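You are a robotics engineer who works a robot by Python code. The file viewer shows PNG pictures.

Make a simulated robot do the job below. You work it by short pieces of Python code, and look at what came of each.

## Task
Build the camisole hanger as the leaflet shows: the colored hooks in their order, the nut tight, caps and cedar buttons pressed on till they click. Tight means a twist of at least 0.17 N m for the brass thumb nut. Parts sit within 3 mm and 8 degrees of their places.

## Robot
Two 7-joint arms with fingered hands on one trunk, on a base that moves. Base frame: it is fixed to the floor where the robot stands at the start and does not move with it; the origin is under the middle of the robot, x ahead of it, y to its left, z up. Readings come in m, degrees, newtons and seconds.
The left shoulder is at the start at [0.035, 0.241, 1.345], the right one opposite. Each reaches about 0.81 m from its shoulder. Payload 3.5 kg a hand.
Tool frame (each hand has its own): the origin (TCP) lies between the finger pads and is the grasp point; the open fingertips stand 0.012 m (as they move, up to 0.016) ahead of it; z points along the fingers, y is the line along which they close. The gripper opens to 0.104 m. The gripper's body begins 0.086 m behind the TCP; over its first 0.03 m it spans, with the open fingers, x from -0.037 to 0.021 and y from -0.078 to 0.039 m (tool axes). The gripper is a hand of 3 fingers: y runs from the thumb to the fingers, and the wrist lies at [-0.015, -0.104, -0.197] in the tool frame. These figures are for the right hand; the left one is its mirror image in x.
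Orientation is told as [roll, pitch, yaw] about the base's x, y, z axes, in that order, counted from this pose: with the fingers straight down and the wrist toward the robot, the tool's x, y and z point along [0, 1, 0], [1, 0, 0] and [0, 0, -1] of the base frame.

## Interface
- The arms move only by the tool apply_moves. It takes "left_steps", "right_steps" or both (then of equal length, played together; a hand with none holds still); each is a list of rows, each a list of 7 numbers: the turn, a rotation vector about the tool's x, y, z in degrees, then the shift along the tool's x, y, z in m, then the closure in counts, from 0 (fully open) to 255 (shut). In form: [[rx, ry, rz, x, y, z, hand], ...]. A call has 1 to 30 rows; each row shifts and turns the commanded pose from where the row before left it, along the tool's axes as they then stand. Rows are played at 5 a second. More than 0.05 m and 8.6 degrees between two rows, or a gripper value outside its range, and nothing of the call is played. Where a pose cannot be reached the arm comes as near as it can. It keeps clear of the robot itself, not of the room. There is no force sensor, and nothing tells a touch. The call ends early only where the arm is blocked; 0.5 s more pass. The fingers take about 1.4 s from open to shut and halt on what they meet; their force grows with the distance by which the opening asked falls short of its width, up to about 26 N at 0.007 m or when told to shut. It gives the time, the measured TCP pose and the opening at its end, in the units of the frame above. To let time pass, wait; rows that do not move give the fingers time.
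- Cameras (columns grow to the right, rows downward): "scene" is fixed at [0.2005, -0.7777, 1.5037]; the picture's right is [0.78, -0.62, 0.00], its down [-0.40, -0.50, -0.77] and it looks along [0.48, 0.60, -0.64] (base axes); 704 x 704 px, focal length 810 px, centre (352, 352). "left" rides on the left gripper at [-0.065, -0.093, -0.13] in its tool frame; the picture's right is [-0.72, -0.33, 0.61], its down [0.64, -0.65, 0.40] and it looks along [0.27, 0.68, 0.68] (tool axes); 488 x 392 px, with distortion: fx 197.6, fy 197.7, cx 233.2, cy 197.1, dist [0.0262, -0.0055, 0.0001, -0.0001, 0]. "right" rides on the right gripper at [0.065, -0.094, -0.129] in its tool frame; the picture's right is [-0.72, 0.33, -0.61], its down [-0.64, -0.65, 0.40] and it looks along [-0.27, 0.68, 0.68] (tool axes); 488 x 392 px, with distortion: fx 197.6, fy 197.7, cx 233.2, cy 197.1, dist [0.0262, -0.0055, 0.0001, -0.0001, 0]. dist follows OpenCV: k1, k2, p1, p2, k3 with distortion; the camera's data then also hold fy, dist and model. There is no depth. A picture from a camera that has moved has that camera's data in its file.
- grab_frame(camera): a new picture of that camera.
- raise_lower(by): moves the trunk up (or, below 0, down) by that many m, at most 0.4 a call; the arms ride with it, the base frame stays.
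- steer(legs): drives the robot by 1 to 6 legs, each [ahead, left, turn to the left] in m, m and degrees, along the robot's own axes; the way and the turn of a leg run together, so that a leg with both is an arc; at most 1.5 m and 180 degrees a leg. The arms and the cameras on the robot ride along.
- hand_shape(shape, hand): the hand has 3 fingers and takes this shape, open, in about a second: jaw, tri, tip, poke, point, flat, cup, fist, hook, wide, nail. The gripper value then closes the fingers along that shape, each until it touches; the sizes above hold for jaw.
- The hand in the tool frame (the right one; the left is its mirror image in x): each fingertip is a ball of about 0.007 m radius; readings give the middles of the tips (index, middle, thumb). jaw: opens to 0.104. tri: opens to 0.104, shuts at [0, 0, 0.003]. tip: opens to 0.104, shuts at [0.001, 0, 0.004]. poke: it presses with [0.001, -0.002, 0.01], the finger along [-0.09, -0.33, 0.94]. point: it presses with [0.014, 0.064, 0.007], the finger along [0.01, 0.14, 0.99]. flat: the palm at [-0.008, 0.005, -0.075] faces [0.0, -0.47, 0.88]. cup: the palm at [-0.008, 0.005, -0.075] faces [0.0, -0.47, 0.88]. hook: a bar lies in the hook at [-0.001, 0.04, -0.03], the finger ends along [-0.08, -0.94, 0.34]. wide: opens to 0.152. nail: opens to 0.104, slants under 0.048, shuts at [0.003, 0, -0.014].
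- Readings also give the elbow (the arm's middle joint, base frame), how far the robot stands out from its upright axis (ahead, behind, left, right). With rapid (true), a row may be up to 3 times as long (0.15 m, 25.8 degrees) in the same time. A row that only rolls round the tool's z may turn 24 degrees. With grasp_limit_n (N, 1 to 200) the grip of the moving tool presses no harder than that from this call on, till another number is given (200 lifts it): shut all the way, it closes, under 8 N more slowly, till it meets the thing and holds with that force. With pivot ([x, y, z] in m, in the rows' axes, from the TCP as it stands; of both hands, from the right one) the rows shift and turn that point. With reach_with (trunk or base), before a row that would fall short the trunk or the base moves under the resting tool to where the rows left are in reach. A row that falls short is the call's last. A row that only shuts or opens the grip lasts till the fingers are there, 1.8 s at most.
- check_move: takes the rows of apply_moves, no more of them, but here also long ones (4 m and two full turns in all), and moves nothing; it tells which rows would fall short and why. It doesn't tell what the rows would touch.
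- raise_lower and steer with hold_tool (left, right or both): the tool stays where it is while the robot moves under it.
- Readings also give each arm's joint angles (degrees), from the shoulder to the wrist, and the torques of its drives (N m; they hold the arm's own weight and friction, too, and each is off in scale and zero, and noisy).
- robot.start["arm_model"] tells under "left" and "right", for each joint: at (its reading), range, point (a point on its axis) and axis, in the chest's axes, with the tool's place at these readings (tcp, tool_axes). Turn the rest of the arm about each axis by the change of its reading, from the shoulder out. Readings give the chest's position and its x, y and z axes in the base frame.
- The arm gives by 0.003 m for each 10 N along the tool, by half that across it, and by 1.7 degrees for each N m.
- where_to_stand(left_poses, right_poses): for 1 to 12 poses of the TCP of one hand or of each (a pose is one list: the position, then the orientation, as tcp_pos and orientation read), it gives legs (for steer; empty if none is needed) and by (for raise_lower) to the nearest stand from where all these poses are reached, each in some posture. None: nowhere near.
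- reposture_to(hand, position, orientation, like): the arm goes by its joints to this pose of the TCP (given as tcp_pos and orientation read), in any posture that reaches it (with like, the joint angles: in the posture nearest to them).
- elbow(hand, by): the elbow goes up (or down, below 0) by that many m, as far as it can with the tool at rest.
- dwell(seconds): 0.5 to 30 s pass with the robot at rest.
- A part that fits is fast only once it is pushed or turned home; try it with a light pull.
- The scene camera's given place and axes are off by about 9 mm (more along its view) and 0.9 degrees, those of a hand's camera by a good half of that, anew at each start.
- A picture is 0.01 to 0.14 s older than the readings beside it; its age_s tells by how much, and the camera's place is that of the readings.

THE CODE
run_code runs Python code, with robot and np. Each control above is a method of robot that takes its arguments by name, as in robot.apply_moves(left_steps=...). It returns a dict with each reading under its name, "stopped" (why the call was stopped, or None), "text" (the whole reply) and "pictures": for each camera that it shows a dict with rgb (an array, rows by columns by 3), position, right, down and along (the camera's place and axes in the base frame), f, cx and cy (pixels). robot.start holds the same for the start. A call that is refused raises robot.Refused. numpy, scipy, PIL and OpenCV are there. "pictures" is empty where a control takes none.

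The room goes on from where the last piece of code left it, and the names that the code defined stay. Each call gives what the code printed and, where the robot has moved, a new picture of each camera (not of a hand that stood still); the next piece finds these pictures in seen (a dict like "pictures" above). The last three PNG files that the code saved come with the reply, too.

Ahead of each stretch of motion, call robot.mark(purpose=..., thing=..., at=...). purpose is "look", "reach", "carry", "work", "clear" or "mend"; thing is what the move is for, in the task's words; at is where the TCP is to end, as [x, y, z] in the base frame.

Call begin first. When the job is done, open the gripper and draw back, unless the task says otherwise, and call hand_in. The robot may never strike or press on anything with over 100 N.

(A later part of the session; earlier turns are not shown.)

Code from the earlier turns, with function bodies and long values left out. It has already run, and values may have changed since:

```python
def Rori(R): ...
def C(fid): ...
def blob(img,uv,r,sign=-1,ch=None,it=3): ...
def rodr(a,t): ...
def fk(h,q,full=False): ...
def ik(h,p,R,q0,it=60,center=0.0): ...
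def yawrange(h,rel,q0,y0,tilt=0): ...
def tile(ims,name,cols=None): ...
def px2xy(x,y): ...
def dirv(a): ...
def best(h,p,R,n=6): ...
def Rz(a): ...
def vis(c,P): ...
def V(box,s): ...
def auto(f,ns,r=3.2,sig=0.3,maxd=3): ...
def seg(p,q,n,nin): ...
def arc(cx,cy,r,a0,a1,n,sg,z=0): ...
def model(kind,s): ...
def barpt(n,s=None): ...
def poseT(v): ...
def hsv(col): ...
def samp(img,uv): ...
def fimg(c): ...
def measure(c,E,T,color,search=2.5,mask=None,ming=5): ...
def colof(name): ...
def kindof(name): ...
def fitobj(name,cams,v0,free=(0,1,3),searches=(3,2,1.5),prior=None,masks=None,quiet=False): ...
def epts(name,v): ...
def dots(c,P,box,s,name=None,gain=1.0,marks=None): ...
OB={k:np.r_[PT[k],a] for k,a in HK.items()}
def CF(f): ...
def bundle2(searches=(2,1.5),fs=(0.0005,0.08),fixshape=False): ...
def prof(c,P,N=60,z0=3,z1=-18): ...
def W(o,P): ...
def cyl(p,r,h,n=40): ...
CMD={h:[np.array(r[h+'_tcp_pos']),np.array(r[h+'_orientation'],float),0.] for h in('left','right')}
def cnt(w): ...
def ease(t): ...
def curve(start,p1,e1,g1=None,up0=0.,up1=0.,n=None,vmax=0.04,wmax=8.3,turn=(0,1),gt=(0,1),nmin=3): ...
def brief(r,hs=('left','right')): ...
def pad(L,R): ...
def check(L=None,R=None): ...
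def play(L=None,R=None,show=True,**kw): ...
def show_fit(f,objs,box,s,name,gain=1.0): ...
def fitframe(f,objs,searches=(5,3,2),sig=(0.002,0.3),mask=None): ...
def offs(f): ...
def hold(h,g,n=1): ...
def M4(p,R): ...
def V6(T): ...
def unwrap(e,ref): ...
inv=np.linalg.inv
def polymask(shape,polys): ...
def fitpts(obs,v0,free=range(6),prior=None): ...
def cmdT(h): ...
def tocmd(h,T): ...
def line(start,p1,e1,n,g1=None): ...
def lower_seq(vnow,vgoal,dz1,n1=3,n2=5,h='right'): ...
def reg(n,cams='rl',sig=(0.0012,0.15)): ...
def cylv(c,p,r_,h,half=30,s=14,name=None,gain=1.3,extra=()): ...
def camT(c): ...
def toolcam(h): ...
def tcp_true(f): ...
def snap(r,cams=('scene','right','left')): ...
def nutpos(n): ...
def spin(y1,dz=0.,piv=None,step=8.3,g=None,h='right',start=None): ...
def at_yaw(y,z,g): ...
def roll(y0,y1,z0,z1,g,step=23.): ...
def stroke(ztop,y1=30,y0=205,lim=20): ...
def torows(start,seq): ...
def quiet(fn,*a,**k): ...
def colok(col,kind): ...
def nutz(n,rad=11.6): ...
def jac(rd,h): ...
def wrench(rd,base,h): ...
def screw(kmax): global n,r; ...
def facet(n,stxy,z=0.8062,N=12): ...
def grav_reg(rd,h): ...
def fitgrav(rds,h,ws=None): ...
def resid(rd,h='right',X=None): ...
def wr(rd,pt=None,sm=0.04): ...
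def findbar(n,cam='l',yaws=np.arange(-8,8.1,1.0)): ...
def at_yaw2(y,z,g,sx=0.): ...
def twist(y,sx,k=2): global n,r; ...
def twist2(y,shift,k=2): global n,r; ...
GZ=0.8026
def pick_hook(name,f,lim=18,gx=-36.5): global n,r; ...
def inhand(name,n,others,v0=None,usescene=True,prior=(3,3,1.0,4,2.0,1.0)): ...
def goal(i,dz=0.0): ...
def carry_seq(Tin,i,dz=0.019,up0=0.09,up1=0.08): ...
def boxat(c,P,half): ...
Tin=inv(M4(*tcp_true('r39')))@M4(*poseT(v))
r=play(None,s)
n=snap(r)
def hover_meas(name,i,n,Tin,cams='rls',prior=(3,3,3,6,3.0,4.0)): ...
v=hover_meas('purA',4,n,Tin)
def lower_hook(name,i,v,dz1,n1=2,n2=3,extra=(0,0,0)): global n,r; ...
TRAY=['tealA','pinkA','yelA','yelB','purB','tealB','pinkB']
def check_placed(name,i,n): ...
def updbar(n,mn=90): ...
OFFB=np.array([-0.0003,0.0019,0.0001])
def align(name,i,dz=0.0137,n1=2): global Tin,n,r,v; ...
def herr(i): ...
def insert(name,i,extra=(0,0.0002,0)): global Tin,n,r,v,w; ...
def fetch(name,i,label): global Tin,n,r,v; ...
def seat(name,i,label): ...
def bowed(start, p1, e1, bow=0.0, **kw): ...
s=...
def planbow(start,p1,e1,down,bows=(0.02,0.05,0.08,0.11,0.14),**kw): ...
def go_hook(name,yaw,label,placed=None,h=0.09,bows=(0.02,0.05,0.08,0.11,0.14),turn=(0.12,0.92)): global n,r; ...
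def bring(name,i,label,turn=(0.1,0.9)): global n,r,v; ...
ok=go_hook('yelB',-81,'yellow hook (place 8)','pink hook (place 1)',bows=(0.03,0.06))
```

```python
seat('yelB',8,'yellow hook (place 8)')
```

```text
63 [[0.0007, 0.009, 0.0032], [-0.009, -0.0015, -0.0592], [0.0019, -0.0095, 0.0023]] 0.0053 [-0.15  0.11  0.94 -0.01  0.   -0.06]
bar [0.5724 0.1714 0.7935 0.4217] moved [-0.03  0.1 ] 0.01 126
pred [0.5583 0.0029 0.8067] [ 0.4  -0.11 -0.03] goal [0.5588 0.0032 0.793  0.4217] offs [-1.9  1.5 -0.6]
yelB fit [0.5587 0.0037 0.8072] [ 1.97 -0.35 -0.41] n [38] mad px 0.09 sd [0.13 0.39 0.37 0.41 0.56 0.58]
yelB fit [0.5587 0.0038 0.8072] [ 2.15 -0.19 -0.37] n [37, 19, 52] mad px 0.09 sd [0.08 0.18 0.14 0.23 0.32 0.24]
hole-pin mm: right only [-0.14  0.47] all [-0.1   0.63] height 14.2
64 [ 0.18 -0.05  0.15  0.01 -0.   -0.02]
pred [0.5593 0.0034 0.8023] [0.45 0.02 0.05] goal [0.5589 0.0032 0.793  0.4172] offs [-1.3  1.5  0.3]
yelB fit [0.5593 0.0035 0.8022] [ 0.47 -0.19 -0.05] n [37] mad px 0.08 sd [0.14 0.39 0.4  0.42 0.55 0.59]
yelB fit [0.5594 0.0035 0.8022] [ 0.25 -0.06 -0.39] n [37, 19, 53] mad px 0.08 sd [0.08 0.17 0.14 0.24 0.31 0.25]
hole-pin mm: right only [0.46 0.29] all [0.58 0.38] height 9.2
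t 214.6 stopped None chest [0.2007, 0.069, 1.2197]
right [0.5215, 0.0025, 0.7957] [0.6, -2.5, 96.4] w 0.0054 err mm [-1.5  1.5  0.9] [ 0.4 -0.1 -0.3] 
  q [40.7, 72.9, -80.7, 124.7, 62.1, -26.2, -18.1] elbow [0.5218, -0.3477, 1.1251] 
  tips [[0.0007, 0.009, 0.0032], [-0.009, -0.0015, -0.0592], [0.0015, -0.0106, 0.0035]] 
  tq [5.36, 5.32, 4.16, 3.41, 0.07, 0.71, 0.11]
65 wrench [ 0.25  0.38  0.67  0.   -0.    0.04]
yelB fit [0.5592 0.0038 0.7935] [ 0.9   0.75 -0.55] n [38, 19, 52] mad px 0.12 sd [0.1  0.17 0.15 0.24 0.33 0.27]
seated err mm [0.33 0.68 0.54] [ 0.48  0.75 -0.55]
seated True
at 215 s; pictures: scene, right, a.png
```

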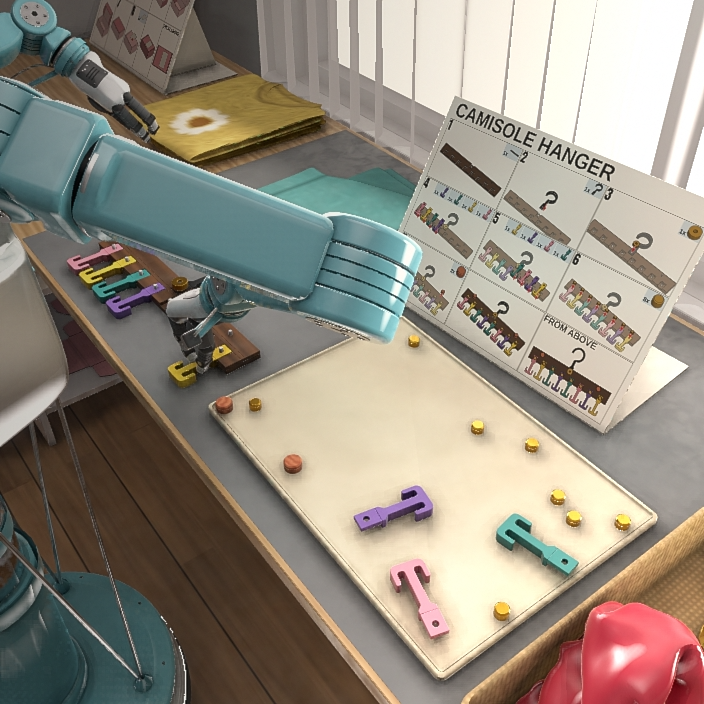

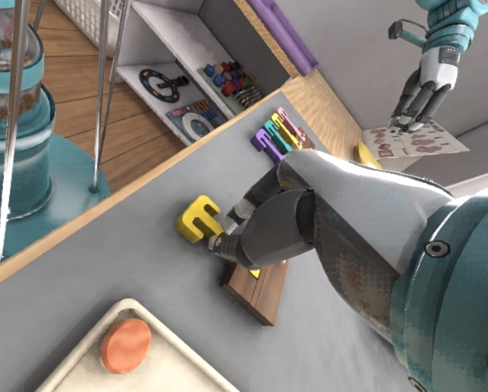

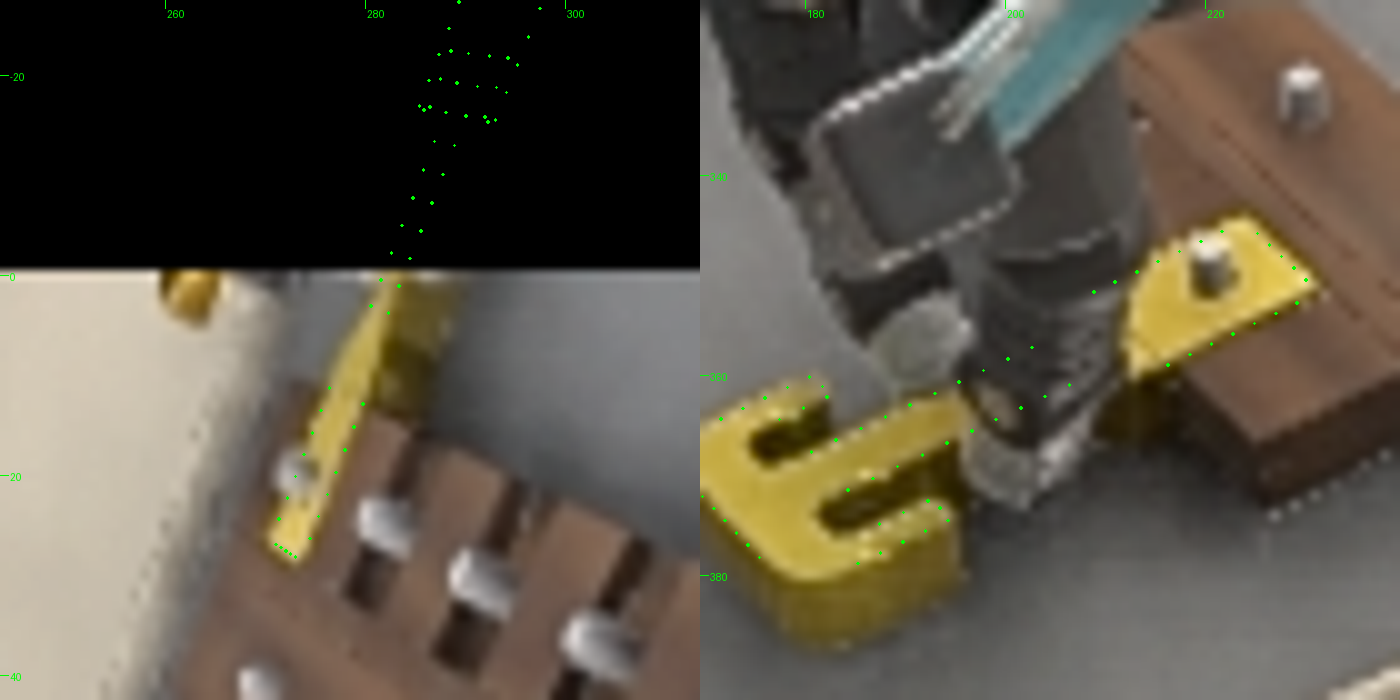

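```python
ok=go_hook('purB',-103,'purple hook (place 7)','yellow hook (place 8)',bows=(0.05,0.08,0.11,0.14),turn=(0.08,0.95))
if ok:
    updbar(n); check_placed('yelB',8,n)
    print(OB['purB'])
    dots(CF('r%d'%n),epts('purB',OB['purB']),(150,150,320,320),6,'a.png',gain=1.2)
```

```text
bow 0.08 rows 33
t 224.0 stopped None chest [0.2007, 0.0691, 1.2196]
right [0.5678, -0.3576, 0.8268] [0.1, 0.2, -103.1] w 0.0221 err mm [-1.6  2.1 -0.2] [ 0.2 -0.1 -0.1] 
  q [30.8, 98.6, -75.9, 121.2, 56.6, -78.9, 170.4] elbow [0.4737, -0.3999, 1.235] 
  tips [[0.0005, 0.0179, 0.0038], [-0.0086, -0.0034, -0.0468], [-0.0003, -0.0194, 0.0034]] 
  tq [2.67, 9.89, 3.34, 0.87, -0.07, -0.45, 0.15]
66
r66 frame corr cam [-0.09 -0.16  0.79  0.1  -0.14  0.04] world mm [-0.18 -0.59 -0.53] n 122 mad 0.22
offs (array([-0.00125612,  0.00068556, -0.00105712]), array([ 0.23987073,  0.13354249, -0.04722633]))
purB fit [ 0.5332 -0.3496  0.8009] [166.15] n [39] mad px 0.14 sd [0.2  0.36 0.39]
bar [0.5725 0.1714 0.7935 0.3923] moved [0.07 0.05] -0.02 211
yelB fit [0.5593 0.0037 0.7935] [ 0.52  0.59 -0.58] n [19, 60] mad px 0.08 sd [0.13 0.2  0.15 0.4  0.41 0.33]
placed 8 err mm [0.48 0.52 0.53] [ 0.13  0.59 -0.58]
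[  0.53298855  -0.35026061   0.80090432 167.03135322]
at 224 s; pictures: scene, right, a.png
```

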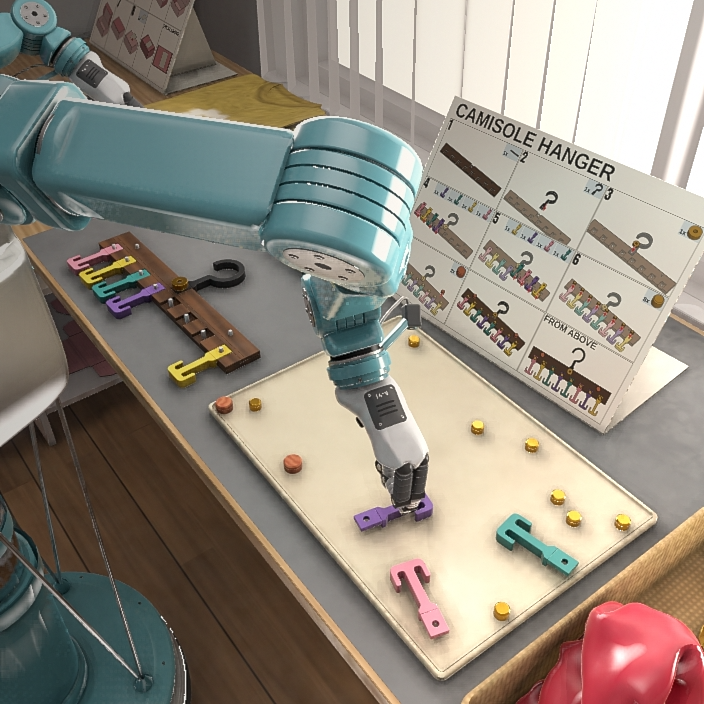

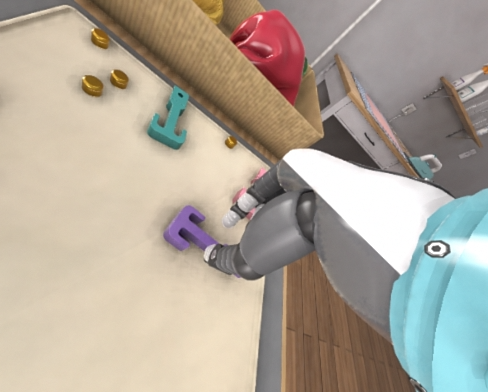

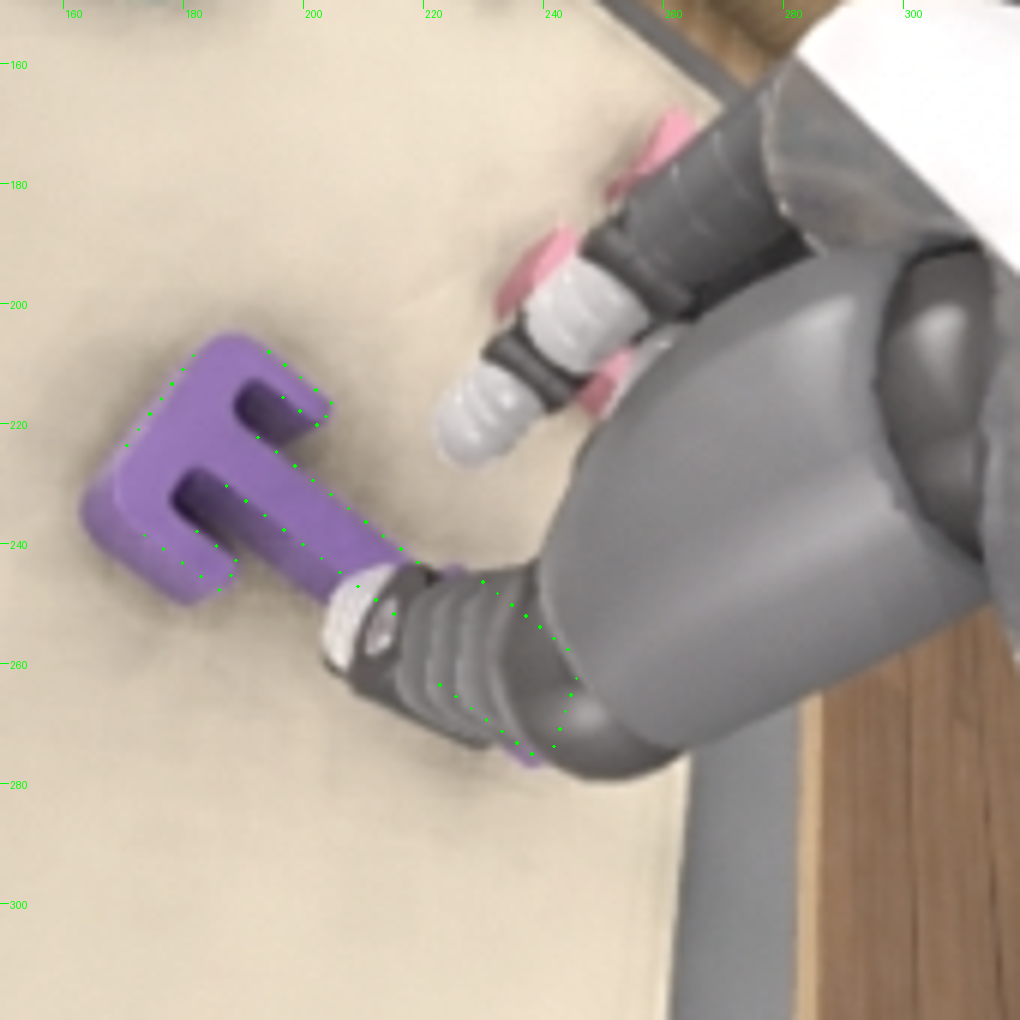

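```python
fetch('purB',7,'purple hook (place 7)')
```

```text
t 226.7 stopped None chest [0.2007, 0.0691, 1.2196]
right [0.5677, -0.359, 0.8025] [0.1, 0.1, -102.9] w 0.0059 err mm [-1.7  0.7 -0.8] [ 0.1 -0.3  0. ] 
  q [29.4, 95.0, -77.0, 117.9, 54.4, -77.5, 171.5] elbow [0.4784, -0.3994, 1.2187] 
  tips [[0.0025, 0.009, 0.0039], [-0.009, -0.0037, -0.0532], [-0.0038, -0.0092, 0.0024]] 
  tq [2.51, 9.23, 3.03, 1.08, -0.1, -0.57, 0.12]
67 wrench [-0.6   0.32  0.91 -0.01 -0.   -0.01]
r67 frame corr cam [-0.14 -0.45 -1.32 -0.11 -0.04 -0.07] world mm [0.87 0.47 1.  ] n 75 mad 0.25
purB fit [ 0.5317 -0.3473  0.7963] [ 1.6054e+02  2.7250e+01 -6.0000e-02] n [11, 3] mad px 0.33 sd [0.26 0.74 0.68 1.06 2.43 1.  ]
tcp [ 0.5682 -0.3588  0.8034] in hand [-38.1    3.07  -7.11] [ 1.7346e+02  2.7460e+01 -5.0000e-02]
bow 0.06 rows 36
t 234.8 stopped None chest [0.2006, 0.0683, 1.2207]
right [0.5189, 0.0522, 0.8161] [1.4, 27.2, 93.2] w 0.0055 err mm [-1.7  1.  -1.2] [ 0.2  0.1 -0. ] 
  q [49.4, 44.8, -73.8, 122.5, 52.7, -81.2, 7.8] elbow [0.5675, -0.2291, 1.0535] 
  tips [[0.0015, 0.0091, 0.0041], [-0.0084, -0.0023, -0.0578], [0.0009, -0.0098, 0.0027]] 
  tq [8.29, 1.7, 4.47, 3.43, -0.01, 0.33, 0.12]
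68
bar [0.5726 0.1714 0.7935 0.3531] moved [ 0.12 -0.04] -0.04 117
pred [0.5561 0.0507 0.81  ] [0.3  0.28 0.1 ] goal [0.5586 0.0512 0.793  0.3531] offs [-2.7  1.4 -0.3]
purB fit [0.5555 0.0539 0.81  ] [  2.01 -26.91   0.69] n [37] mad px 0.1 sd [0.21 0.61 0.65 0.54 0.68 0.96]
purB fit [0.5547 0.0518 0.8112] [  0.36 -28.39   3.32] n [37, 14, 46] mad px 0.2 sd [0.1  0.27 0.2  0.28 0.33 0.24]
hole-pin mm: right only [-3.1   2.64] all [-4.03 -1.6 ] height 18.2
at 235 s; pictures: scene, right, a.png
```

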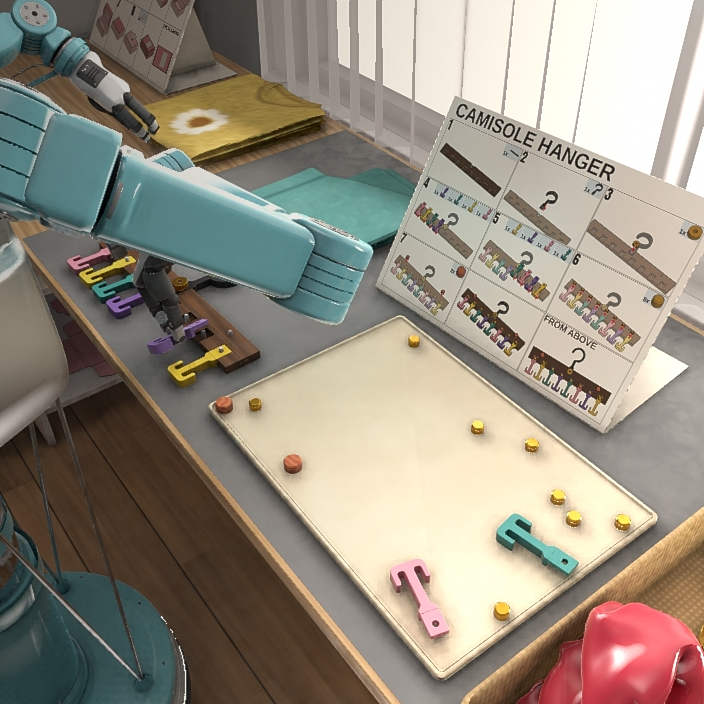

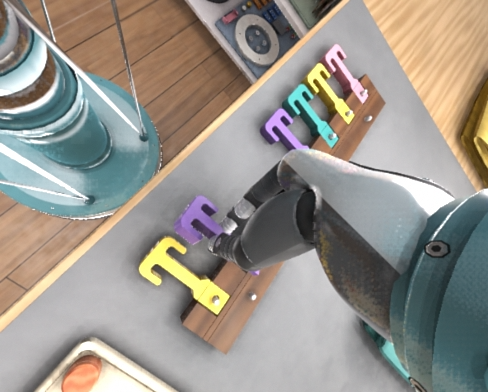

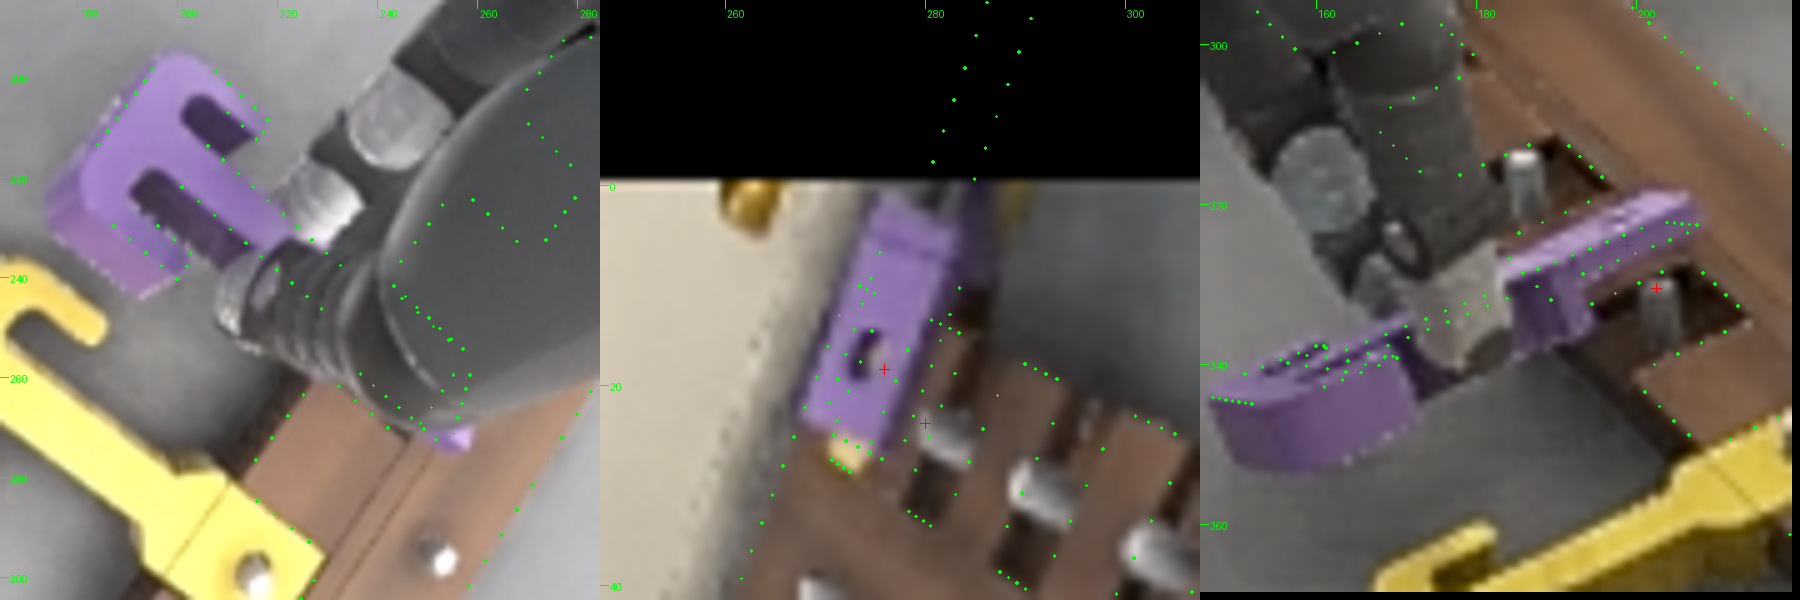

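```python
f='r%d'%n
Tn=np.diag([1,-1,-1,1])@M4(*poseT(np.array([-0.0365,0.0,-0.0015,180,-1,-1])))
for k in 'rl': quiet(fitframe,k+str(n),['bar'],sig=(0.001,0.1),searches=(4,3,2,1.5))
v0=V6(M4(*tcp_true(f))@Tn); print(v0.round(4))
cs=[CF(f),CF('l%d'%n),C('s%d'%n)]
vr=fitobj('purB',cs[:1],v0,free=range(6),prior=(3,3,0.7,6,2.0,1.5),searches=(4,3,2,1.5))
v=fitobj('purB',cs,vr,free=range(6),prior=(3,3,3,6,3,4),searches=(4,3,2,1.5))
Tin=inv(M4(*tcp_true(f)))@M4(*poseT(v)); w=V6(np.diag([1,-1,-1,1])@Tin); print((w[:3]*1e3).round(2),w[3:].round(2))
P=epts('purB',v)
tile([dots(cs[0],P,(165,185,285,305),5,gain=1.2),dots(cs[1],P,boxat(cs[1],v[:3]-[0.01,0,0],(30,30)),10,gain=1.2),dots(cs[2],P,boxat(cs[2],v[:3]-[0.025,0,0],(37,37)),8,gain=1.2)],'a.png')
dots(CF('r67'),epts('purB',OB['purB']),(165,185,285,305),7,'b.png',gain=1.2)
```

```text
[  0.5544   0.0535   0.8148   2.9839 -28.1393   0.4032]
purB fit [0.555  0.0531 0.8144] [  1.81 -28.87   0.48] n [36] mad px 0.09 sd [0.21 0.26 0.87 0.23 0.74 1.02]
purB fit [0.5548 0.0532 0.816 ] [ 2.030e+00 -2.962e+01  1.000e-02] n [35, 19, 48] mad px 0.15 sd [0.11 0.22 0.14 0.23 0.36 0.19]
[-36.87   0.86  -0.59] [178.97  -2.46  -0.91]
at 235 s; pictures: a.png, b.png
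```

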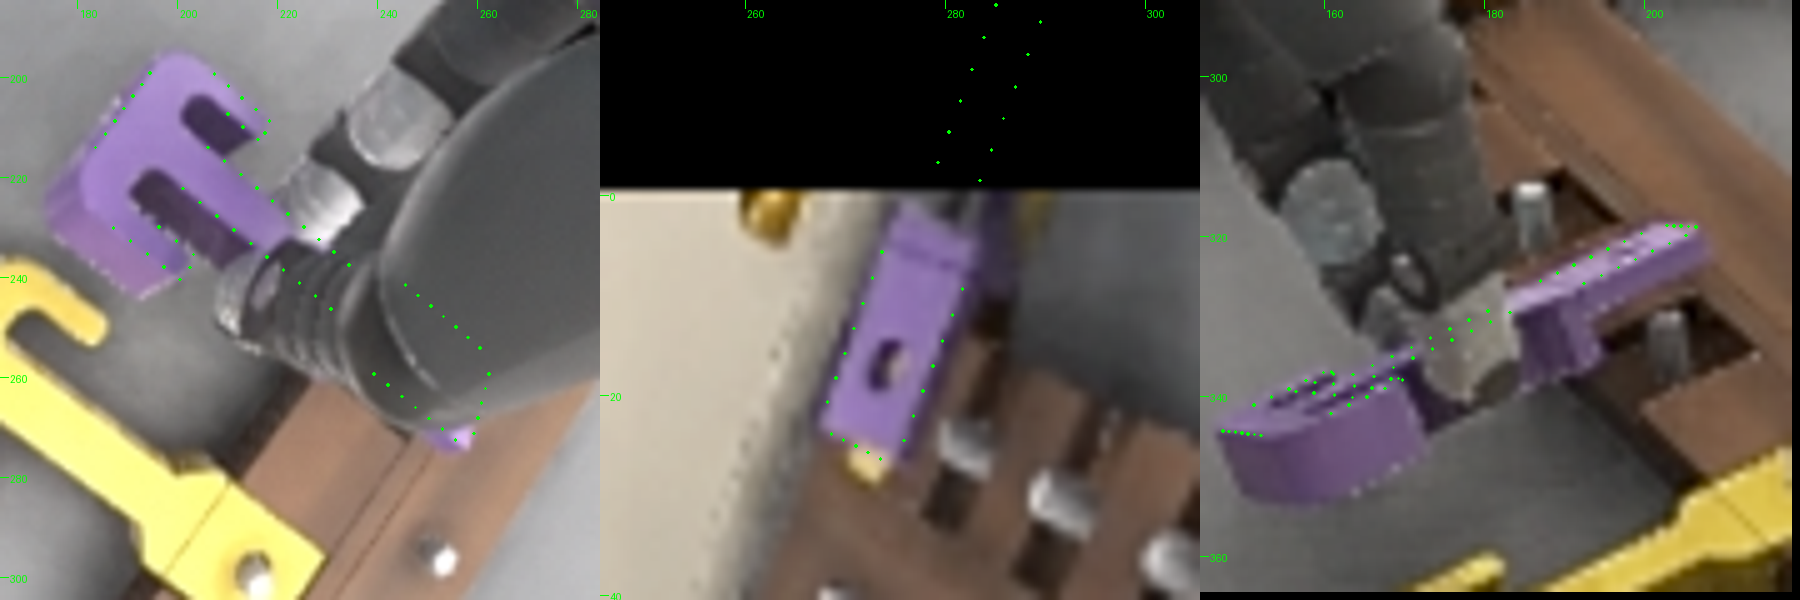

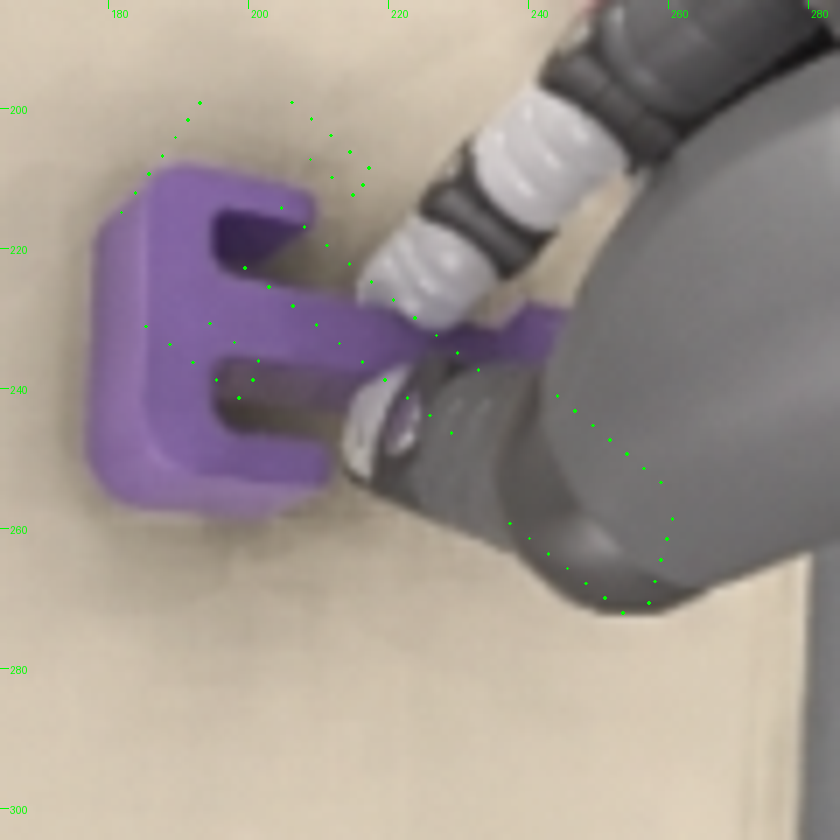

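```python
robot.mark(purpose='mend',thing='purple hook (place 7)',at=[0.522,0.051,0.808])
align('purB',7,dz=0.0148,n1=5)
```

```text
69 [[0.0015, 0.0091, 0.0041], [-0.0084, -0.0023, -0.0578], [0.0009, -0.0098, 0.0027]] 0.0055 [ 0.26 -0.02  0.97  0.    0.01  0.01]
bar [0.5725 0.1715 0.7935 0.3879] moved [-0.11  0.09] 0.03 100
pred [0.5589 0.0506 0.808 ] [ 0.17 -0.41 -0.07] goal [0.5585 0.0513 0.793  0.3879] offs [-2.3  1.   0.6]
purB fit [0.5587 0.0498 0.8076] [-1.16 -0.73  0.04] n [37] mad px 0.09 sd [0.17 0.45 0.43 0.42 0.58 0.61]
purB fit [0.5587 0.0501 0.8076] [-1.08 -0.27 -0.16] n [38, 18, 52] mad px 0.12 sd [0.09 0.19 0.13 0.24 0.32 0.25]
hole-pin mm: right only [ 0.13 -1.48] all [ 0.2  -1.23] height 14.6
at 236 s; pictures: scene, right, a.png
```

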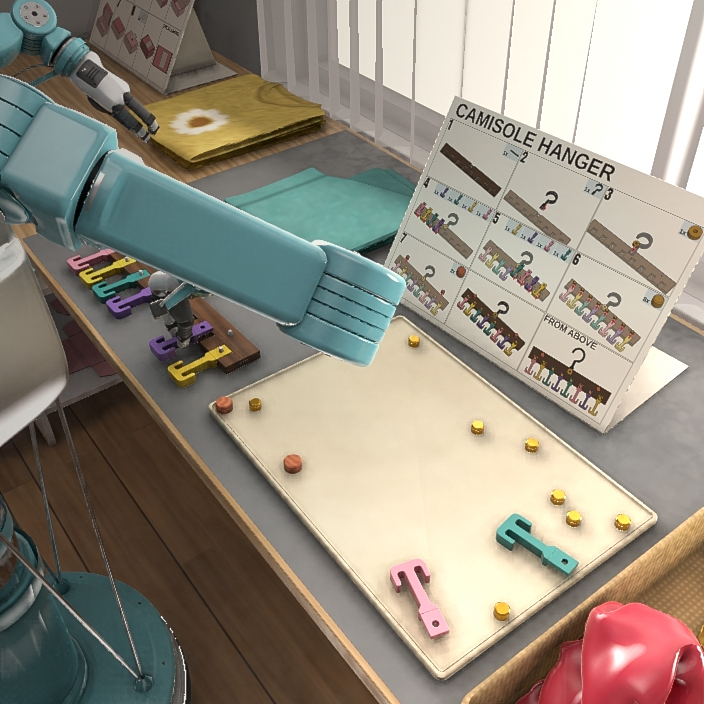

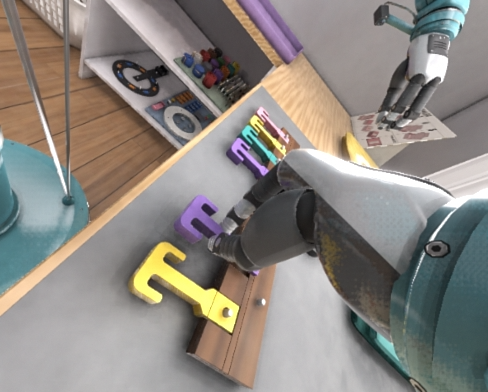

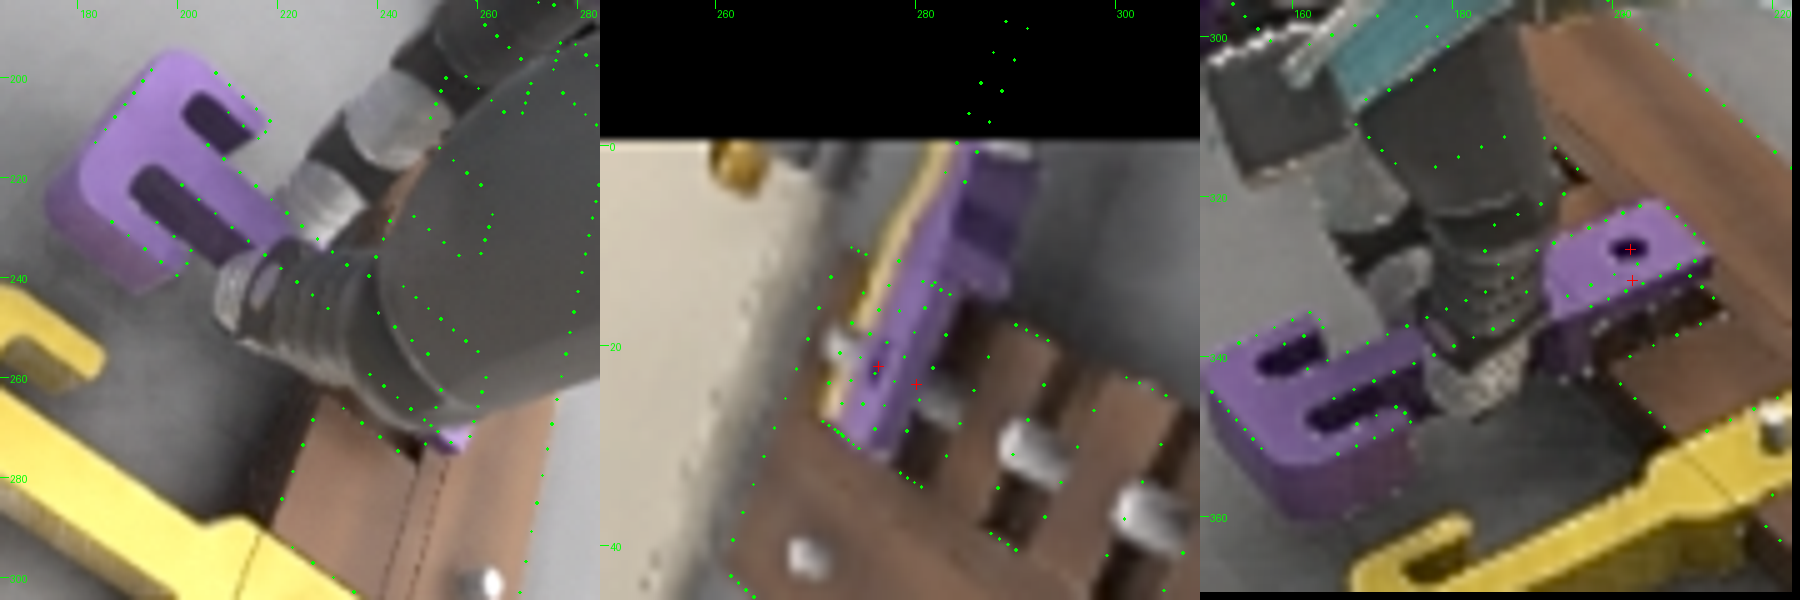

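```python
robot.mark(purpose='carry',thing='purple hook (place 7)',at=[0.522,0.051,0.795])
print(insert('purB',7,extra=(0,0,0)))
```

```text
70 [ 0.31  0.89  1.61 -0.   -0.   -0.05]
pred [0.5577 0.0516 0.8015] [ 0.42  0.32 -0.  ] goal [0.5585 0.0513 0.793  0.3802] offs [-3.1  1.2  0.6]
purB fit [0.5579 0.0522 0.8014] [ 0.99  0.18 -0.47] n [37] mad px 0.09 sd [0.17 0.54 0.64 0.47 0.58 0.7 ]
purB fit [0.558  0.0518 0.802 ] [ 0.71  0.51 -1.02] n [36, 21, 51] mad px 0.13 sd [0.09 0.16 0.12 0.24 0.33 0.27]
hole-pin mm: right only [-0.66  0.87] all [-0.44  0.56] height 9.0
t 238.2 stopped None chest [0.2005, 0.0683, 1.2207]
right [0.5221, 0.0499, 0.7942] [1.8, -2.2, 92.8] w 0.0055 err mm [-2.6  0.2 -0.2] [ 0.2 -0.1  0.3] 
  q [34.6, 63.3, -70.3, 123.3, 53.7, -35.3, -7.0] elbow [0.5254, -0.32, 1.0795] 
  tips [[0.0015, 0.0091, 0.0041], [-0.0084, -0.0023, -0.0578], [0.0009, -0.0098, 0.0027]] 
  tq [5.74, 4.43, 4.26, 3.41, 0.06, 0.7, 0.13]
71 wrench [ 0.12  0.81  1.96  0.    0.   -0.  ]
purB fit [0.5583 0.0519 0.7935] [ 1.84  0.17 -0.36] n [36, 22, 47] mad px 0.13 sd [0.09 0.19 0.13 0.26 0.36 0.27]
seated err mm [-0.23  0.64  0.54] [ 1.46  0.17 -0.36]
True
at 238 s; pictures: scene, right, a.png
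```

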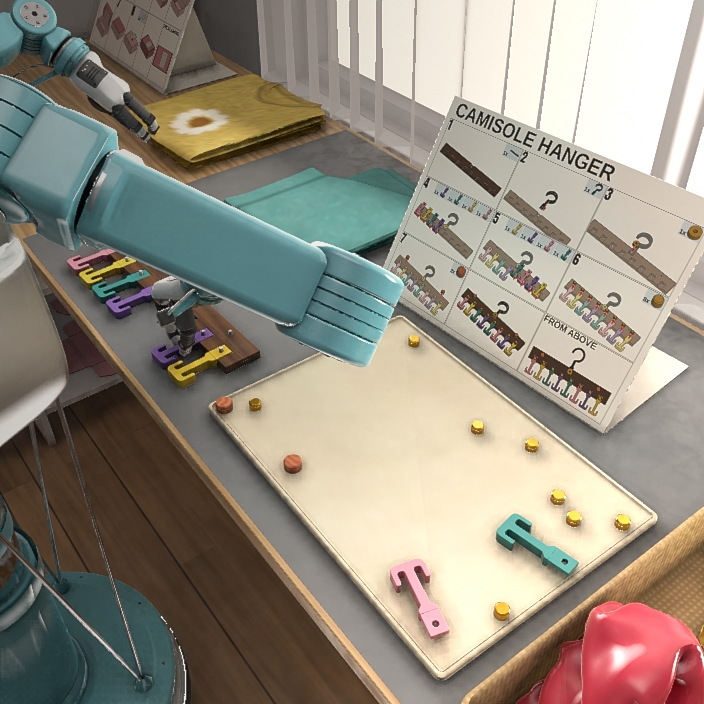

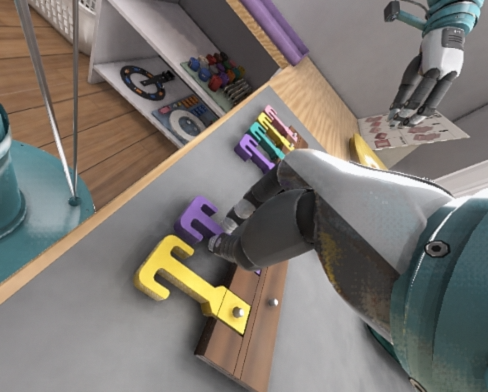

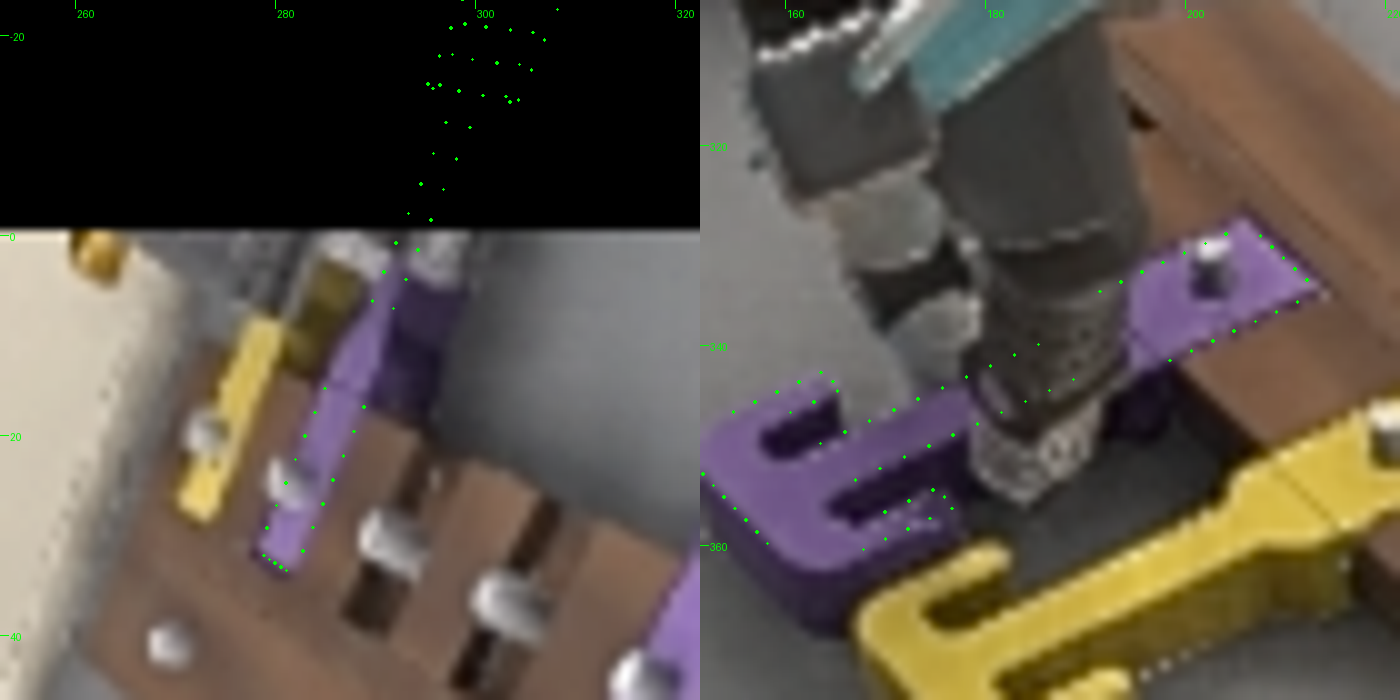

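```python
TNOM=np.diag([1,-1,-1,1])@M4(*poseT(np.array([-0.0366,0.0012,-0.0012,179,-2.3,-0.8])))
def fetch(name,i,label,turn=(0.1,0.9)):
    global r,n,Tin,v
    robot.mark(purpose='reach',thing=label,at=np.r_[W(name,(-36.5,0,0))[0][:2],GZ].round(4).tolist())
    pick_hook(name,'r%d'%n); TRAY.remove(name)
    dots(CF('r%d'%n),epts(name,OB[name]),(165,185,285,305),4,'b.png',gain=1.2)
    if not 0.003<r['right_grip_width']<0.014: print('grip odd'); return
    Tin=TNOM.copy(); bring(name,i,label,turn)
ok=go_hook('pinkB',-17,'pink hook (place 6)','purple hook (place 7)',bows=(0.02,0.05,0.08,0.11),turn=(0.3,0.95))
if ok:
    updbar(n); check_placed('purB',7,n)
    print(OB['pinkB'])
    dots(CF('r%d'%n),epts('pinkB',OB['pinkB']),(150,150,320,320),6,'a.png',gain=1.2)
```

```text
bow 0.02 rows 24
t 245.1 stopped None chest [0.2006, 0.0683, 1.2208]
right [0.517, -0.4581, 0.8265] [0.2, 0.2, -17.5] w 0.0218 err mm [-1.4 -0.2 -0.5] [0.3 0.1 0. ] 
  q [71.0, 130.2, -133.7, 112.1, 141.4, 17.3, -37.9] elbow [0.2967, -0.4286, 1.2771] 
  tips [[0.0006, 0.0182, 0.0042], [-0.0074, -0.0045, -0.0478], [0.0005, -0.0195, 0.0028]] 
  tq [-4.63, 4.68, 3.14, -0.03, -0.12, 0.43, 0.08]
72
r72 frame corr cam [ 0.65  0.57 -0.52  0.21 -0.09 -0.15] world mm [-0.7  -0.5   0.52] n 93 mad 0.15
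offs (array([-1.26370235e-03, -9.88495953e-05,  1.93839161e-04]), array([0.23493452, 0.11013462, 0.26567516]))
pinkB fit [ 0.5068 -0.4914  0.8009] [-107.33] n [42] mad px 0.14 sd [0.35 0.18 0.4 ]
bar hidden in scene 0
purB fit [0.5582 0.0512 0.7932] [0.07 0.3  0.69] n [20, 0] mad px 0.04 sd [0.22 2.76 1.2  2.01 1.04 1.1 ]
placed 7 err mm [-0.32 -0.11  0.18] [-0.31  0.3   0.69]
[   0.50660008   -0.49147367    0.80090432 -107.51648698]
at 245 s; pictures: scene, right, a.png
```

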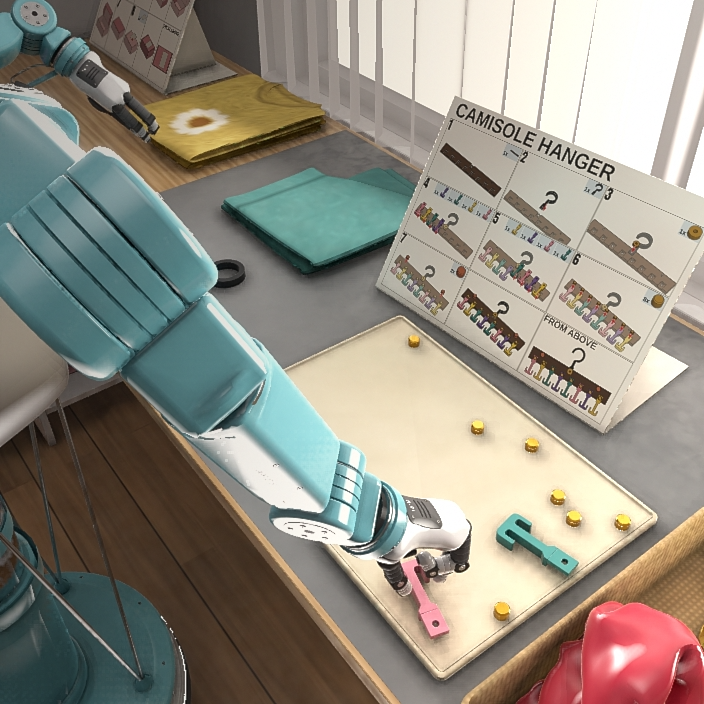

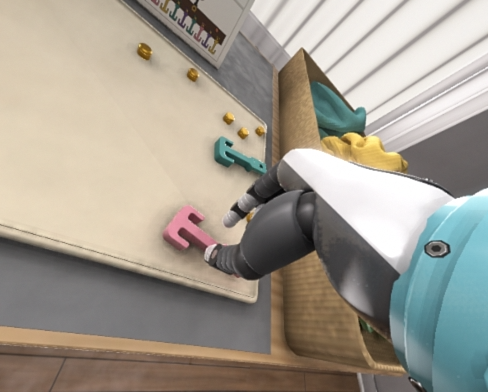

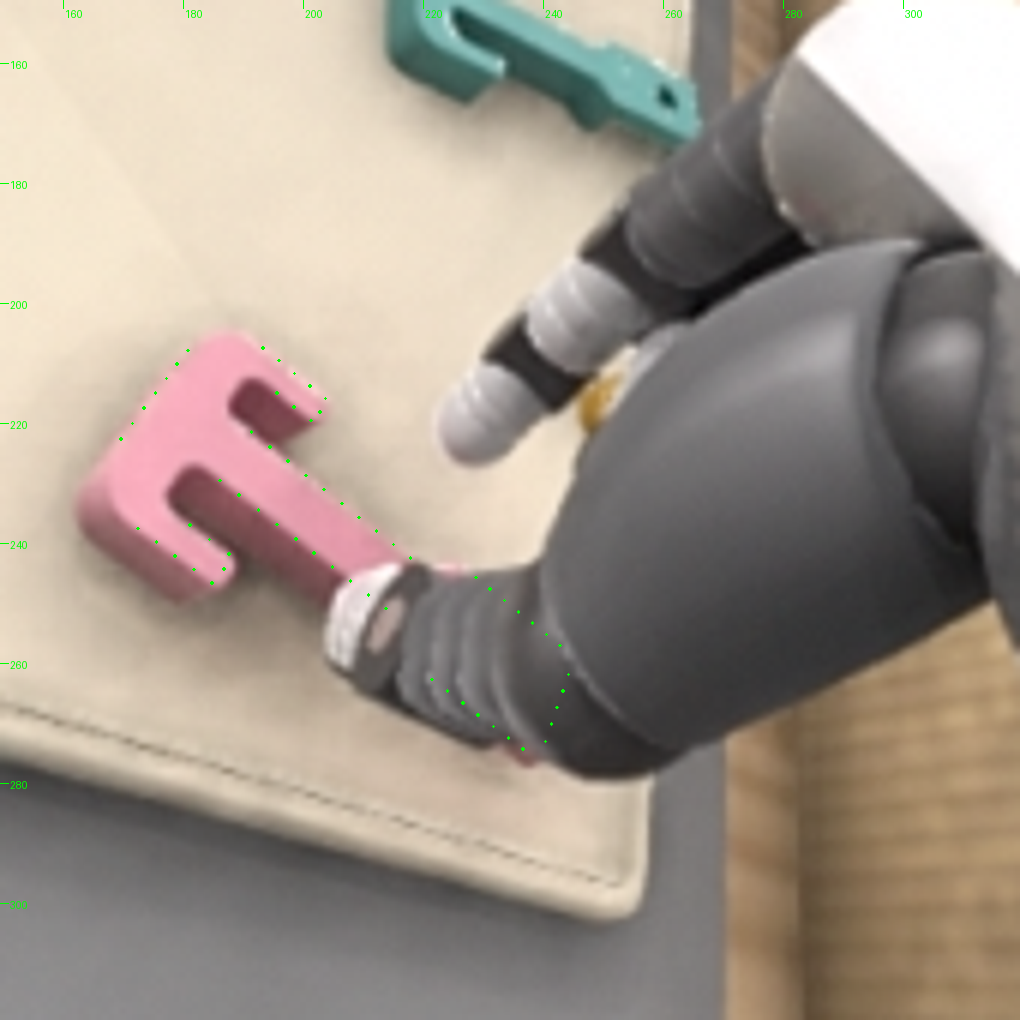

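```python
fetch('pinkB',6,'pink hook (place 6)',turn=(0.08,0.7))
```

```text
t 247.7 stopped None chest [0.2005, 0.0683, 1.2209]
right [0.5187, -0.4566, 0.8023] [0.1, 0.2, -17.4] w 0.0049 err mm [-0.6  0.2 -0.2] [0.3 0.2 0.3] 
  q [76.4, 127.4, -139.5, 108.9, 139.4, 19.1, -36.8] elbow [0.2989, -0.4339, 1.2542] 
  tips [[0.0008, 0.0075, 0.0039], [-0.0077, -0.0029, -0.0533], [0.0006, -0.0109, 0.003]] 
  tq [-4.35, 3.92, 2.87, -0.03, -0.15, 0.5, 0.12]
73 wrench [-0.47 -1.38 -1.1  -0.   -0.   -0.01]
bow 0 rows 25
t 253.6 stopped None chest [0.2004, 0.0683, 1.2211]
right [0.5185, 0.0988, 0.8107] [0.6, -2.1, 91.4] w 0.004 err mm [-3.4  1.1 -1.4] [-0.2 -0.2  0. ] 
  q [72.6, 55.0, -110.5, 124.4, 33.9, -30.2, 29.9] elbow [0.5915, -0.2571, 1.1295] 
  tips [[0.0024, 0.0082, 0.0036], [-0.008, -0.001, -0.0591], [0.0007, -0.0098, 0.003]] 
  tq [8.45, 1.64, 4.74, 2.75, -0.17, 0.76, 0.14]
74
bar [0.5725 0.1714 0.7935 0.3871] moved [ 0.01 -0.05] 0.01 145
pred [0.5556 0.0989 0.8104] [ 0.42  0.04 -0.26] goal [0.5582 0.0993 0.793  0.3871] offs [-2.9  1.5 -0.1]
pinkB fit [0.556  0.1024 0.8107] [ 5.22 -0.17  0.52] n [39] mad px 0.11 sd [0.24 0.7  0.68 0.47 0.6  0.81]
pinkB fit [0.5559 0.1018 0.8114] [ 5.09 -0.38  0.45] n [40, 21, 55] mad px 0.12 sd [0.1  0.18 0.12 0.22 0.3  0.23]
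hole-pin mm: right only [-2.2   3.11] all [-2.32  2.49] height 18.4
at 254 s; pictures: scene, right, b.png, a.png
```

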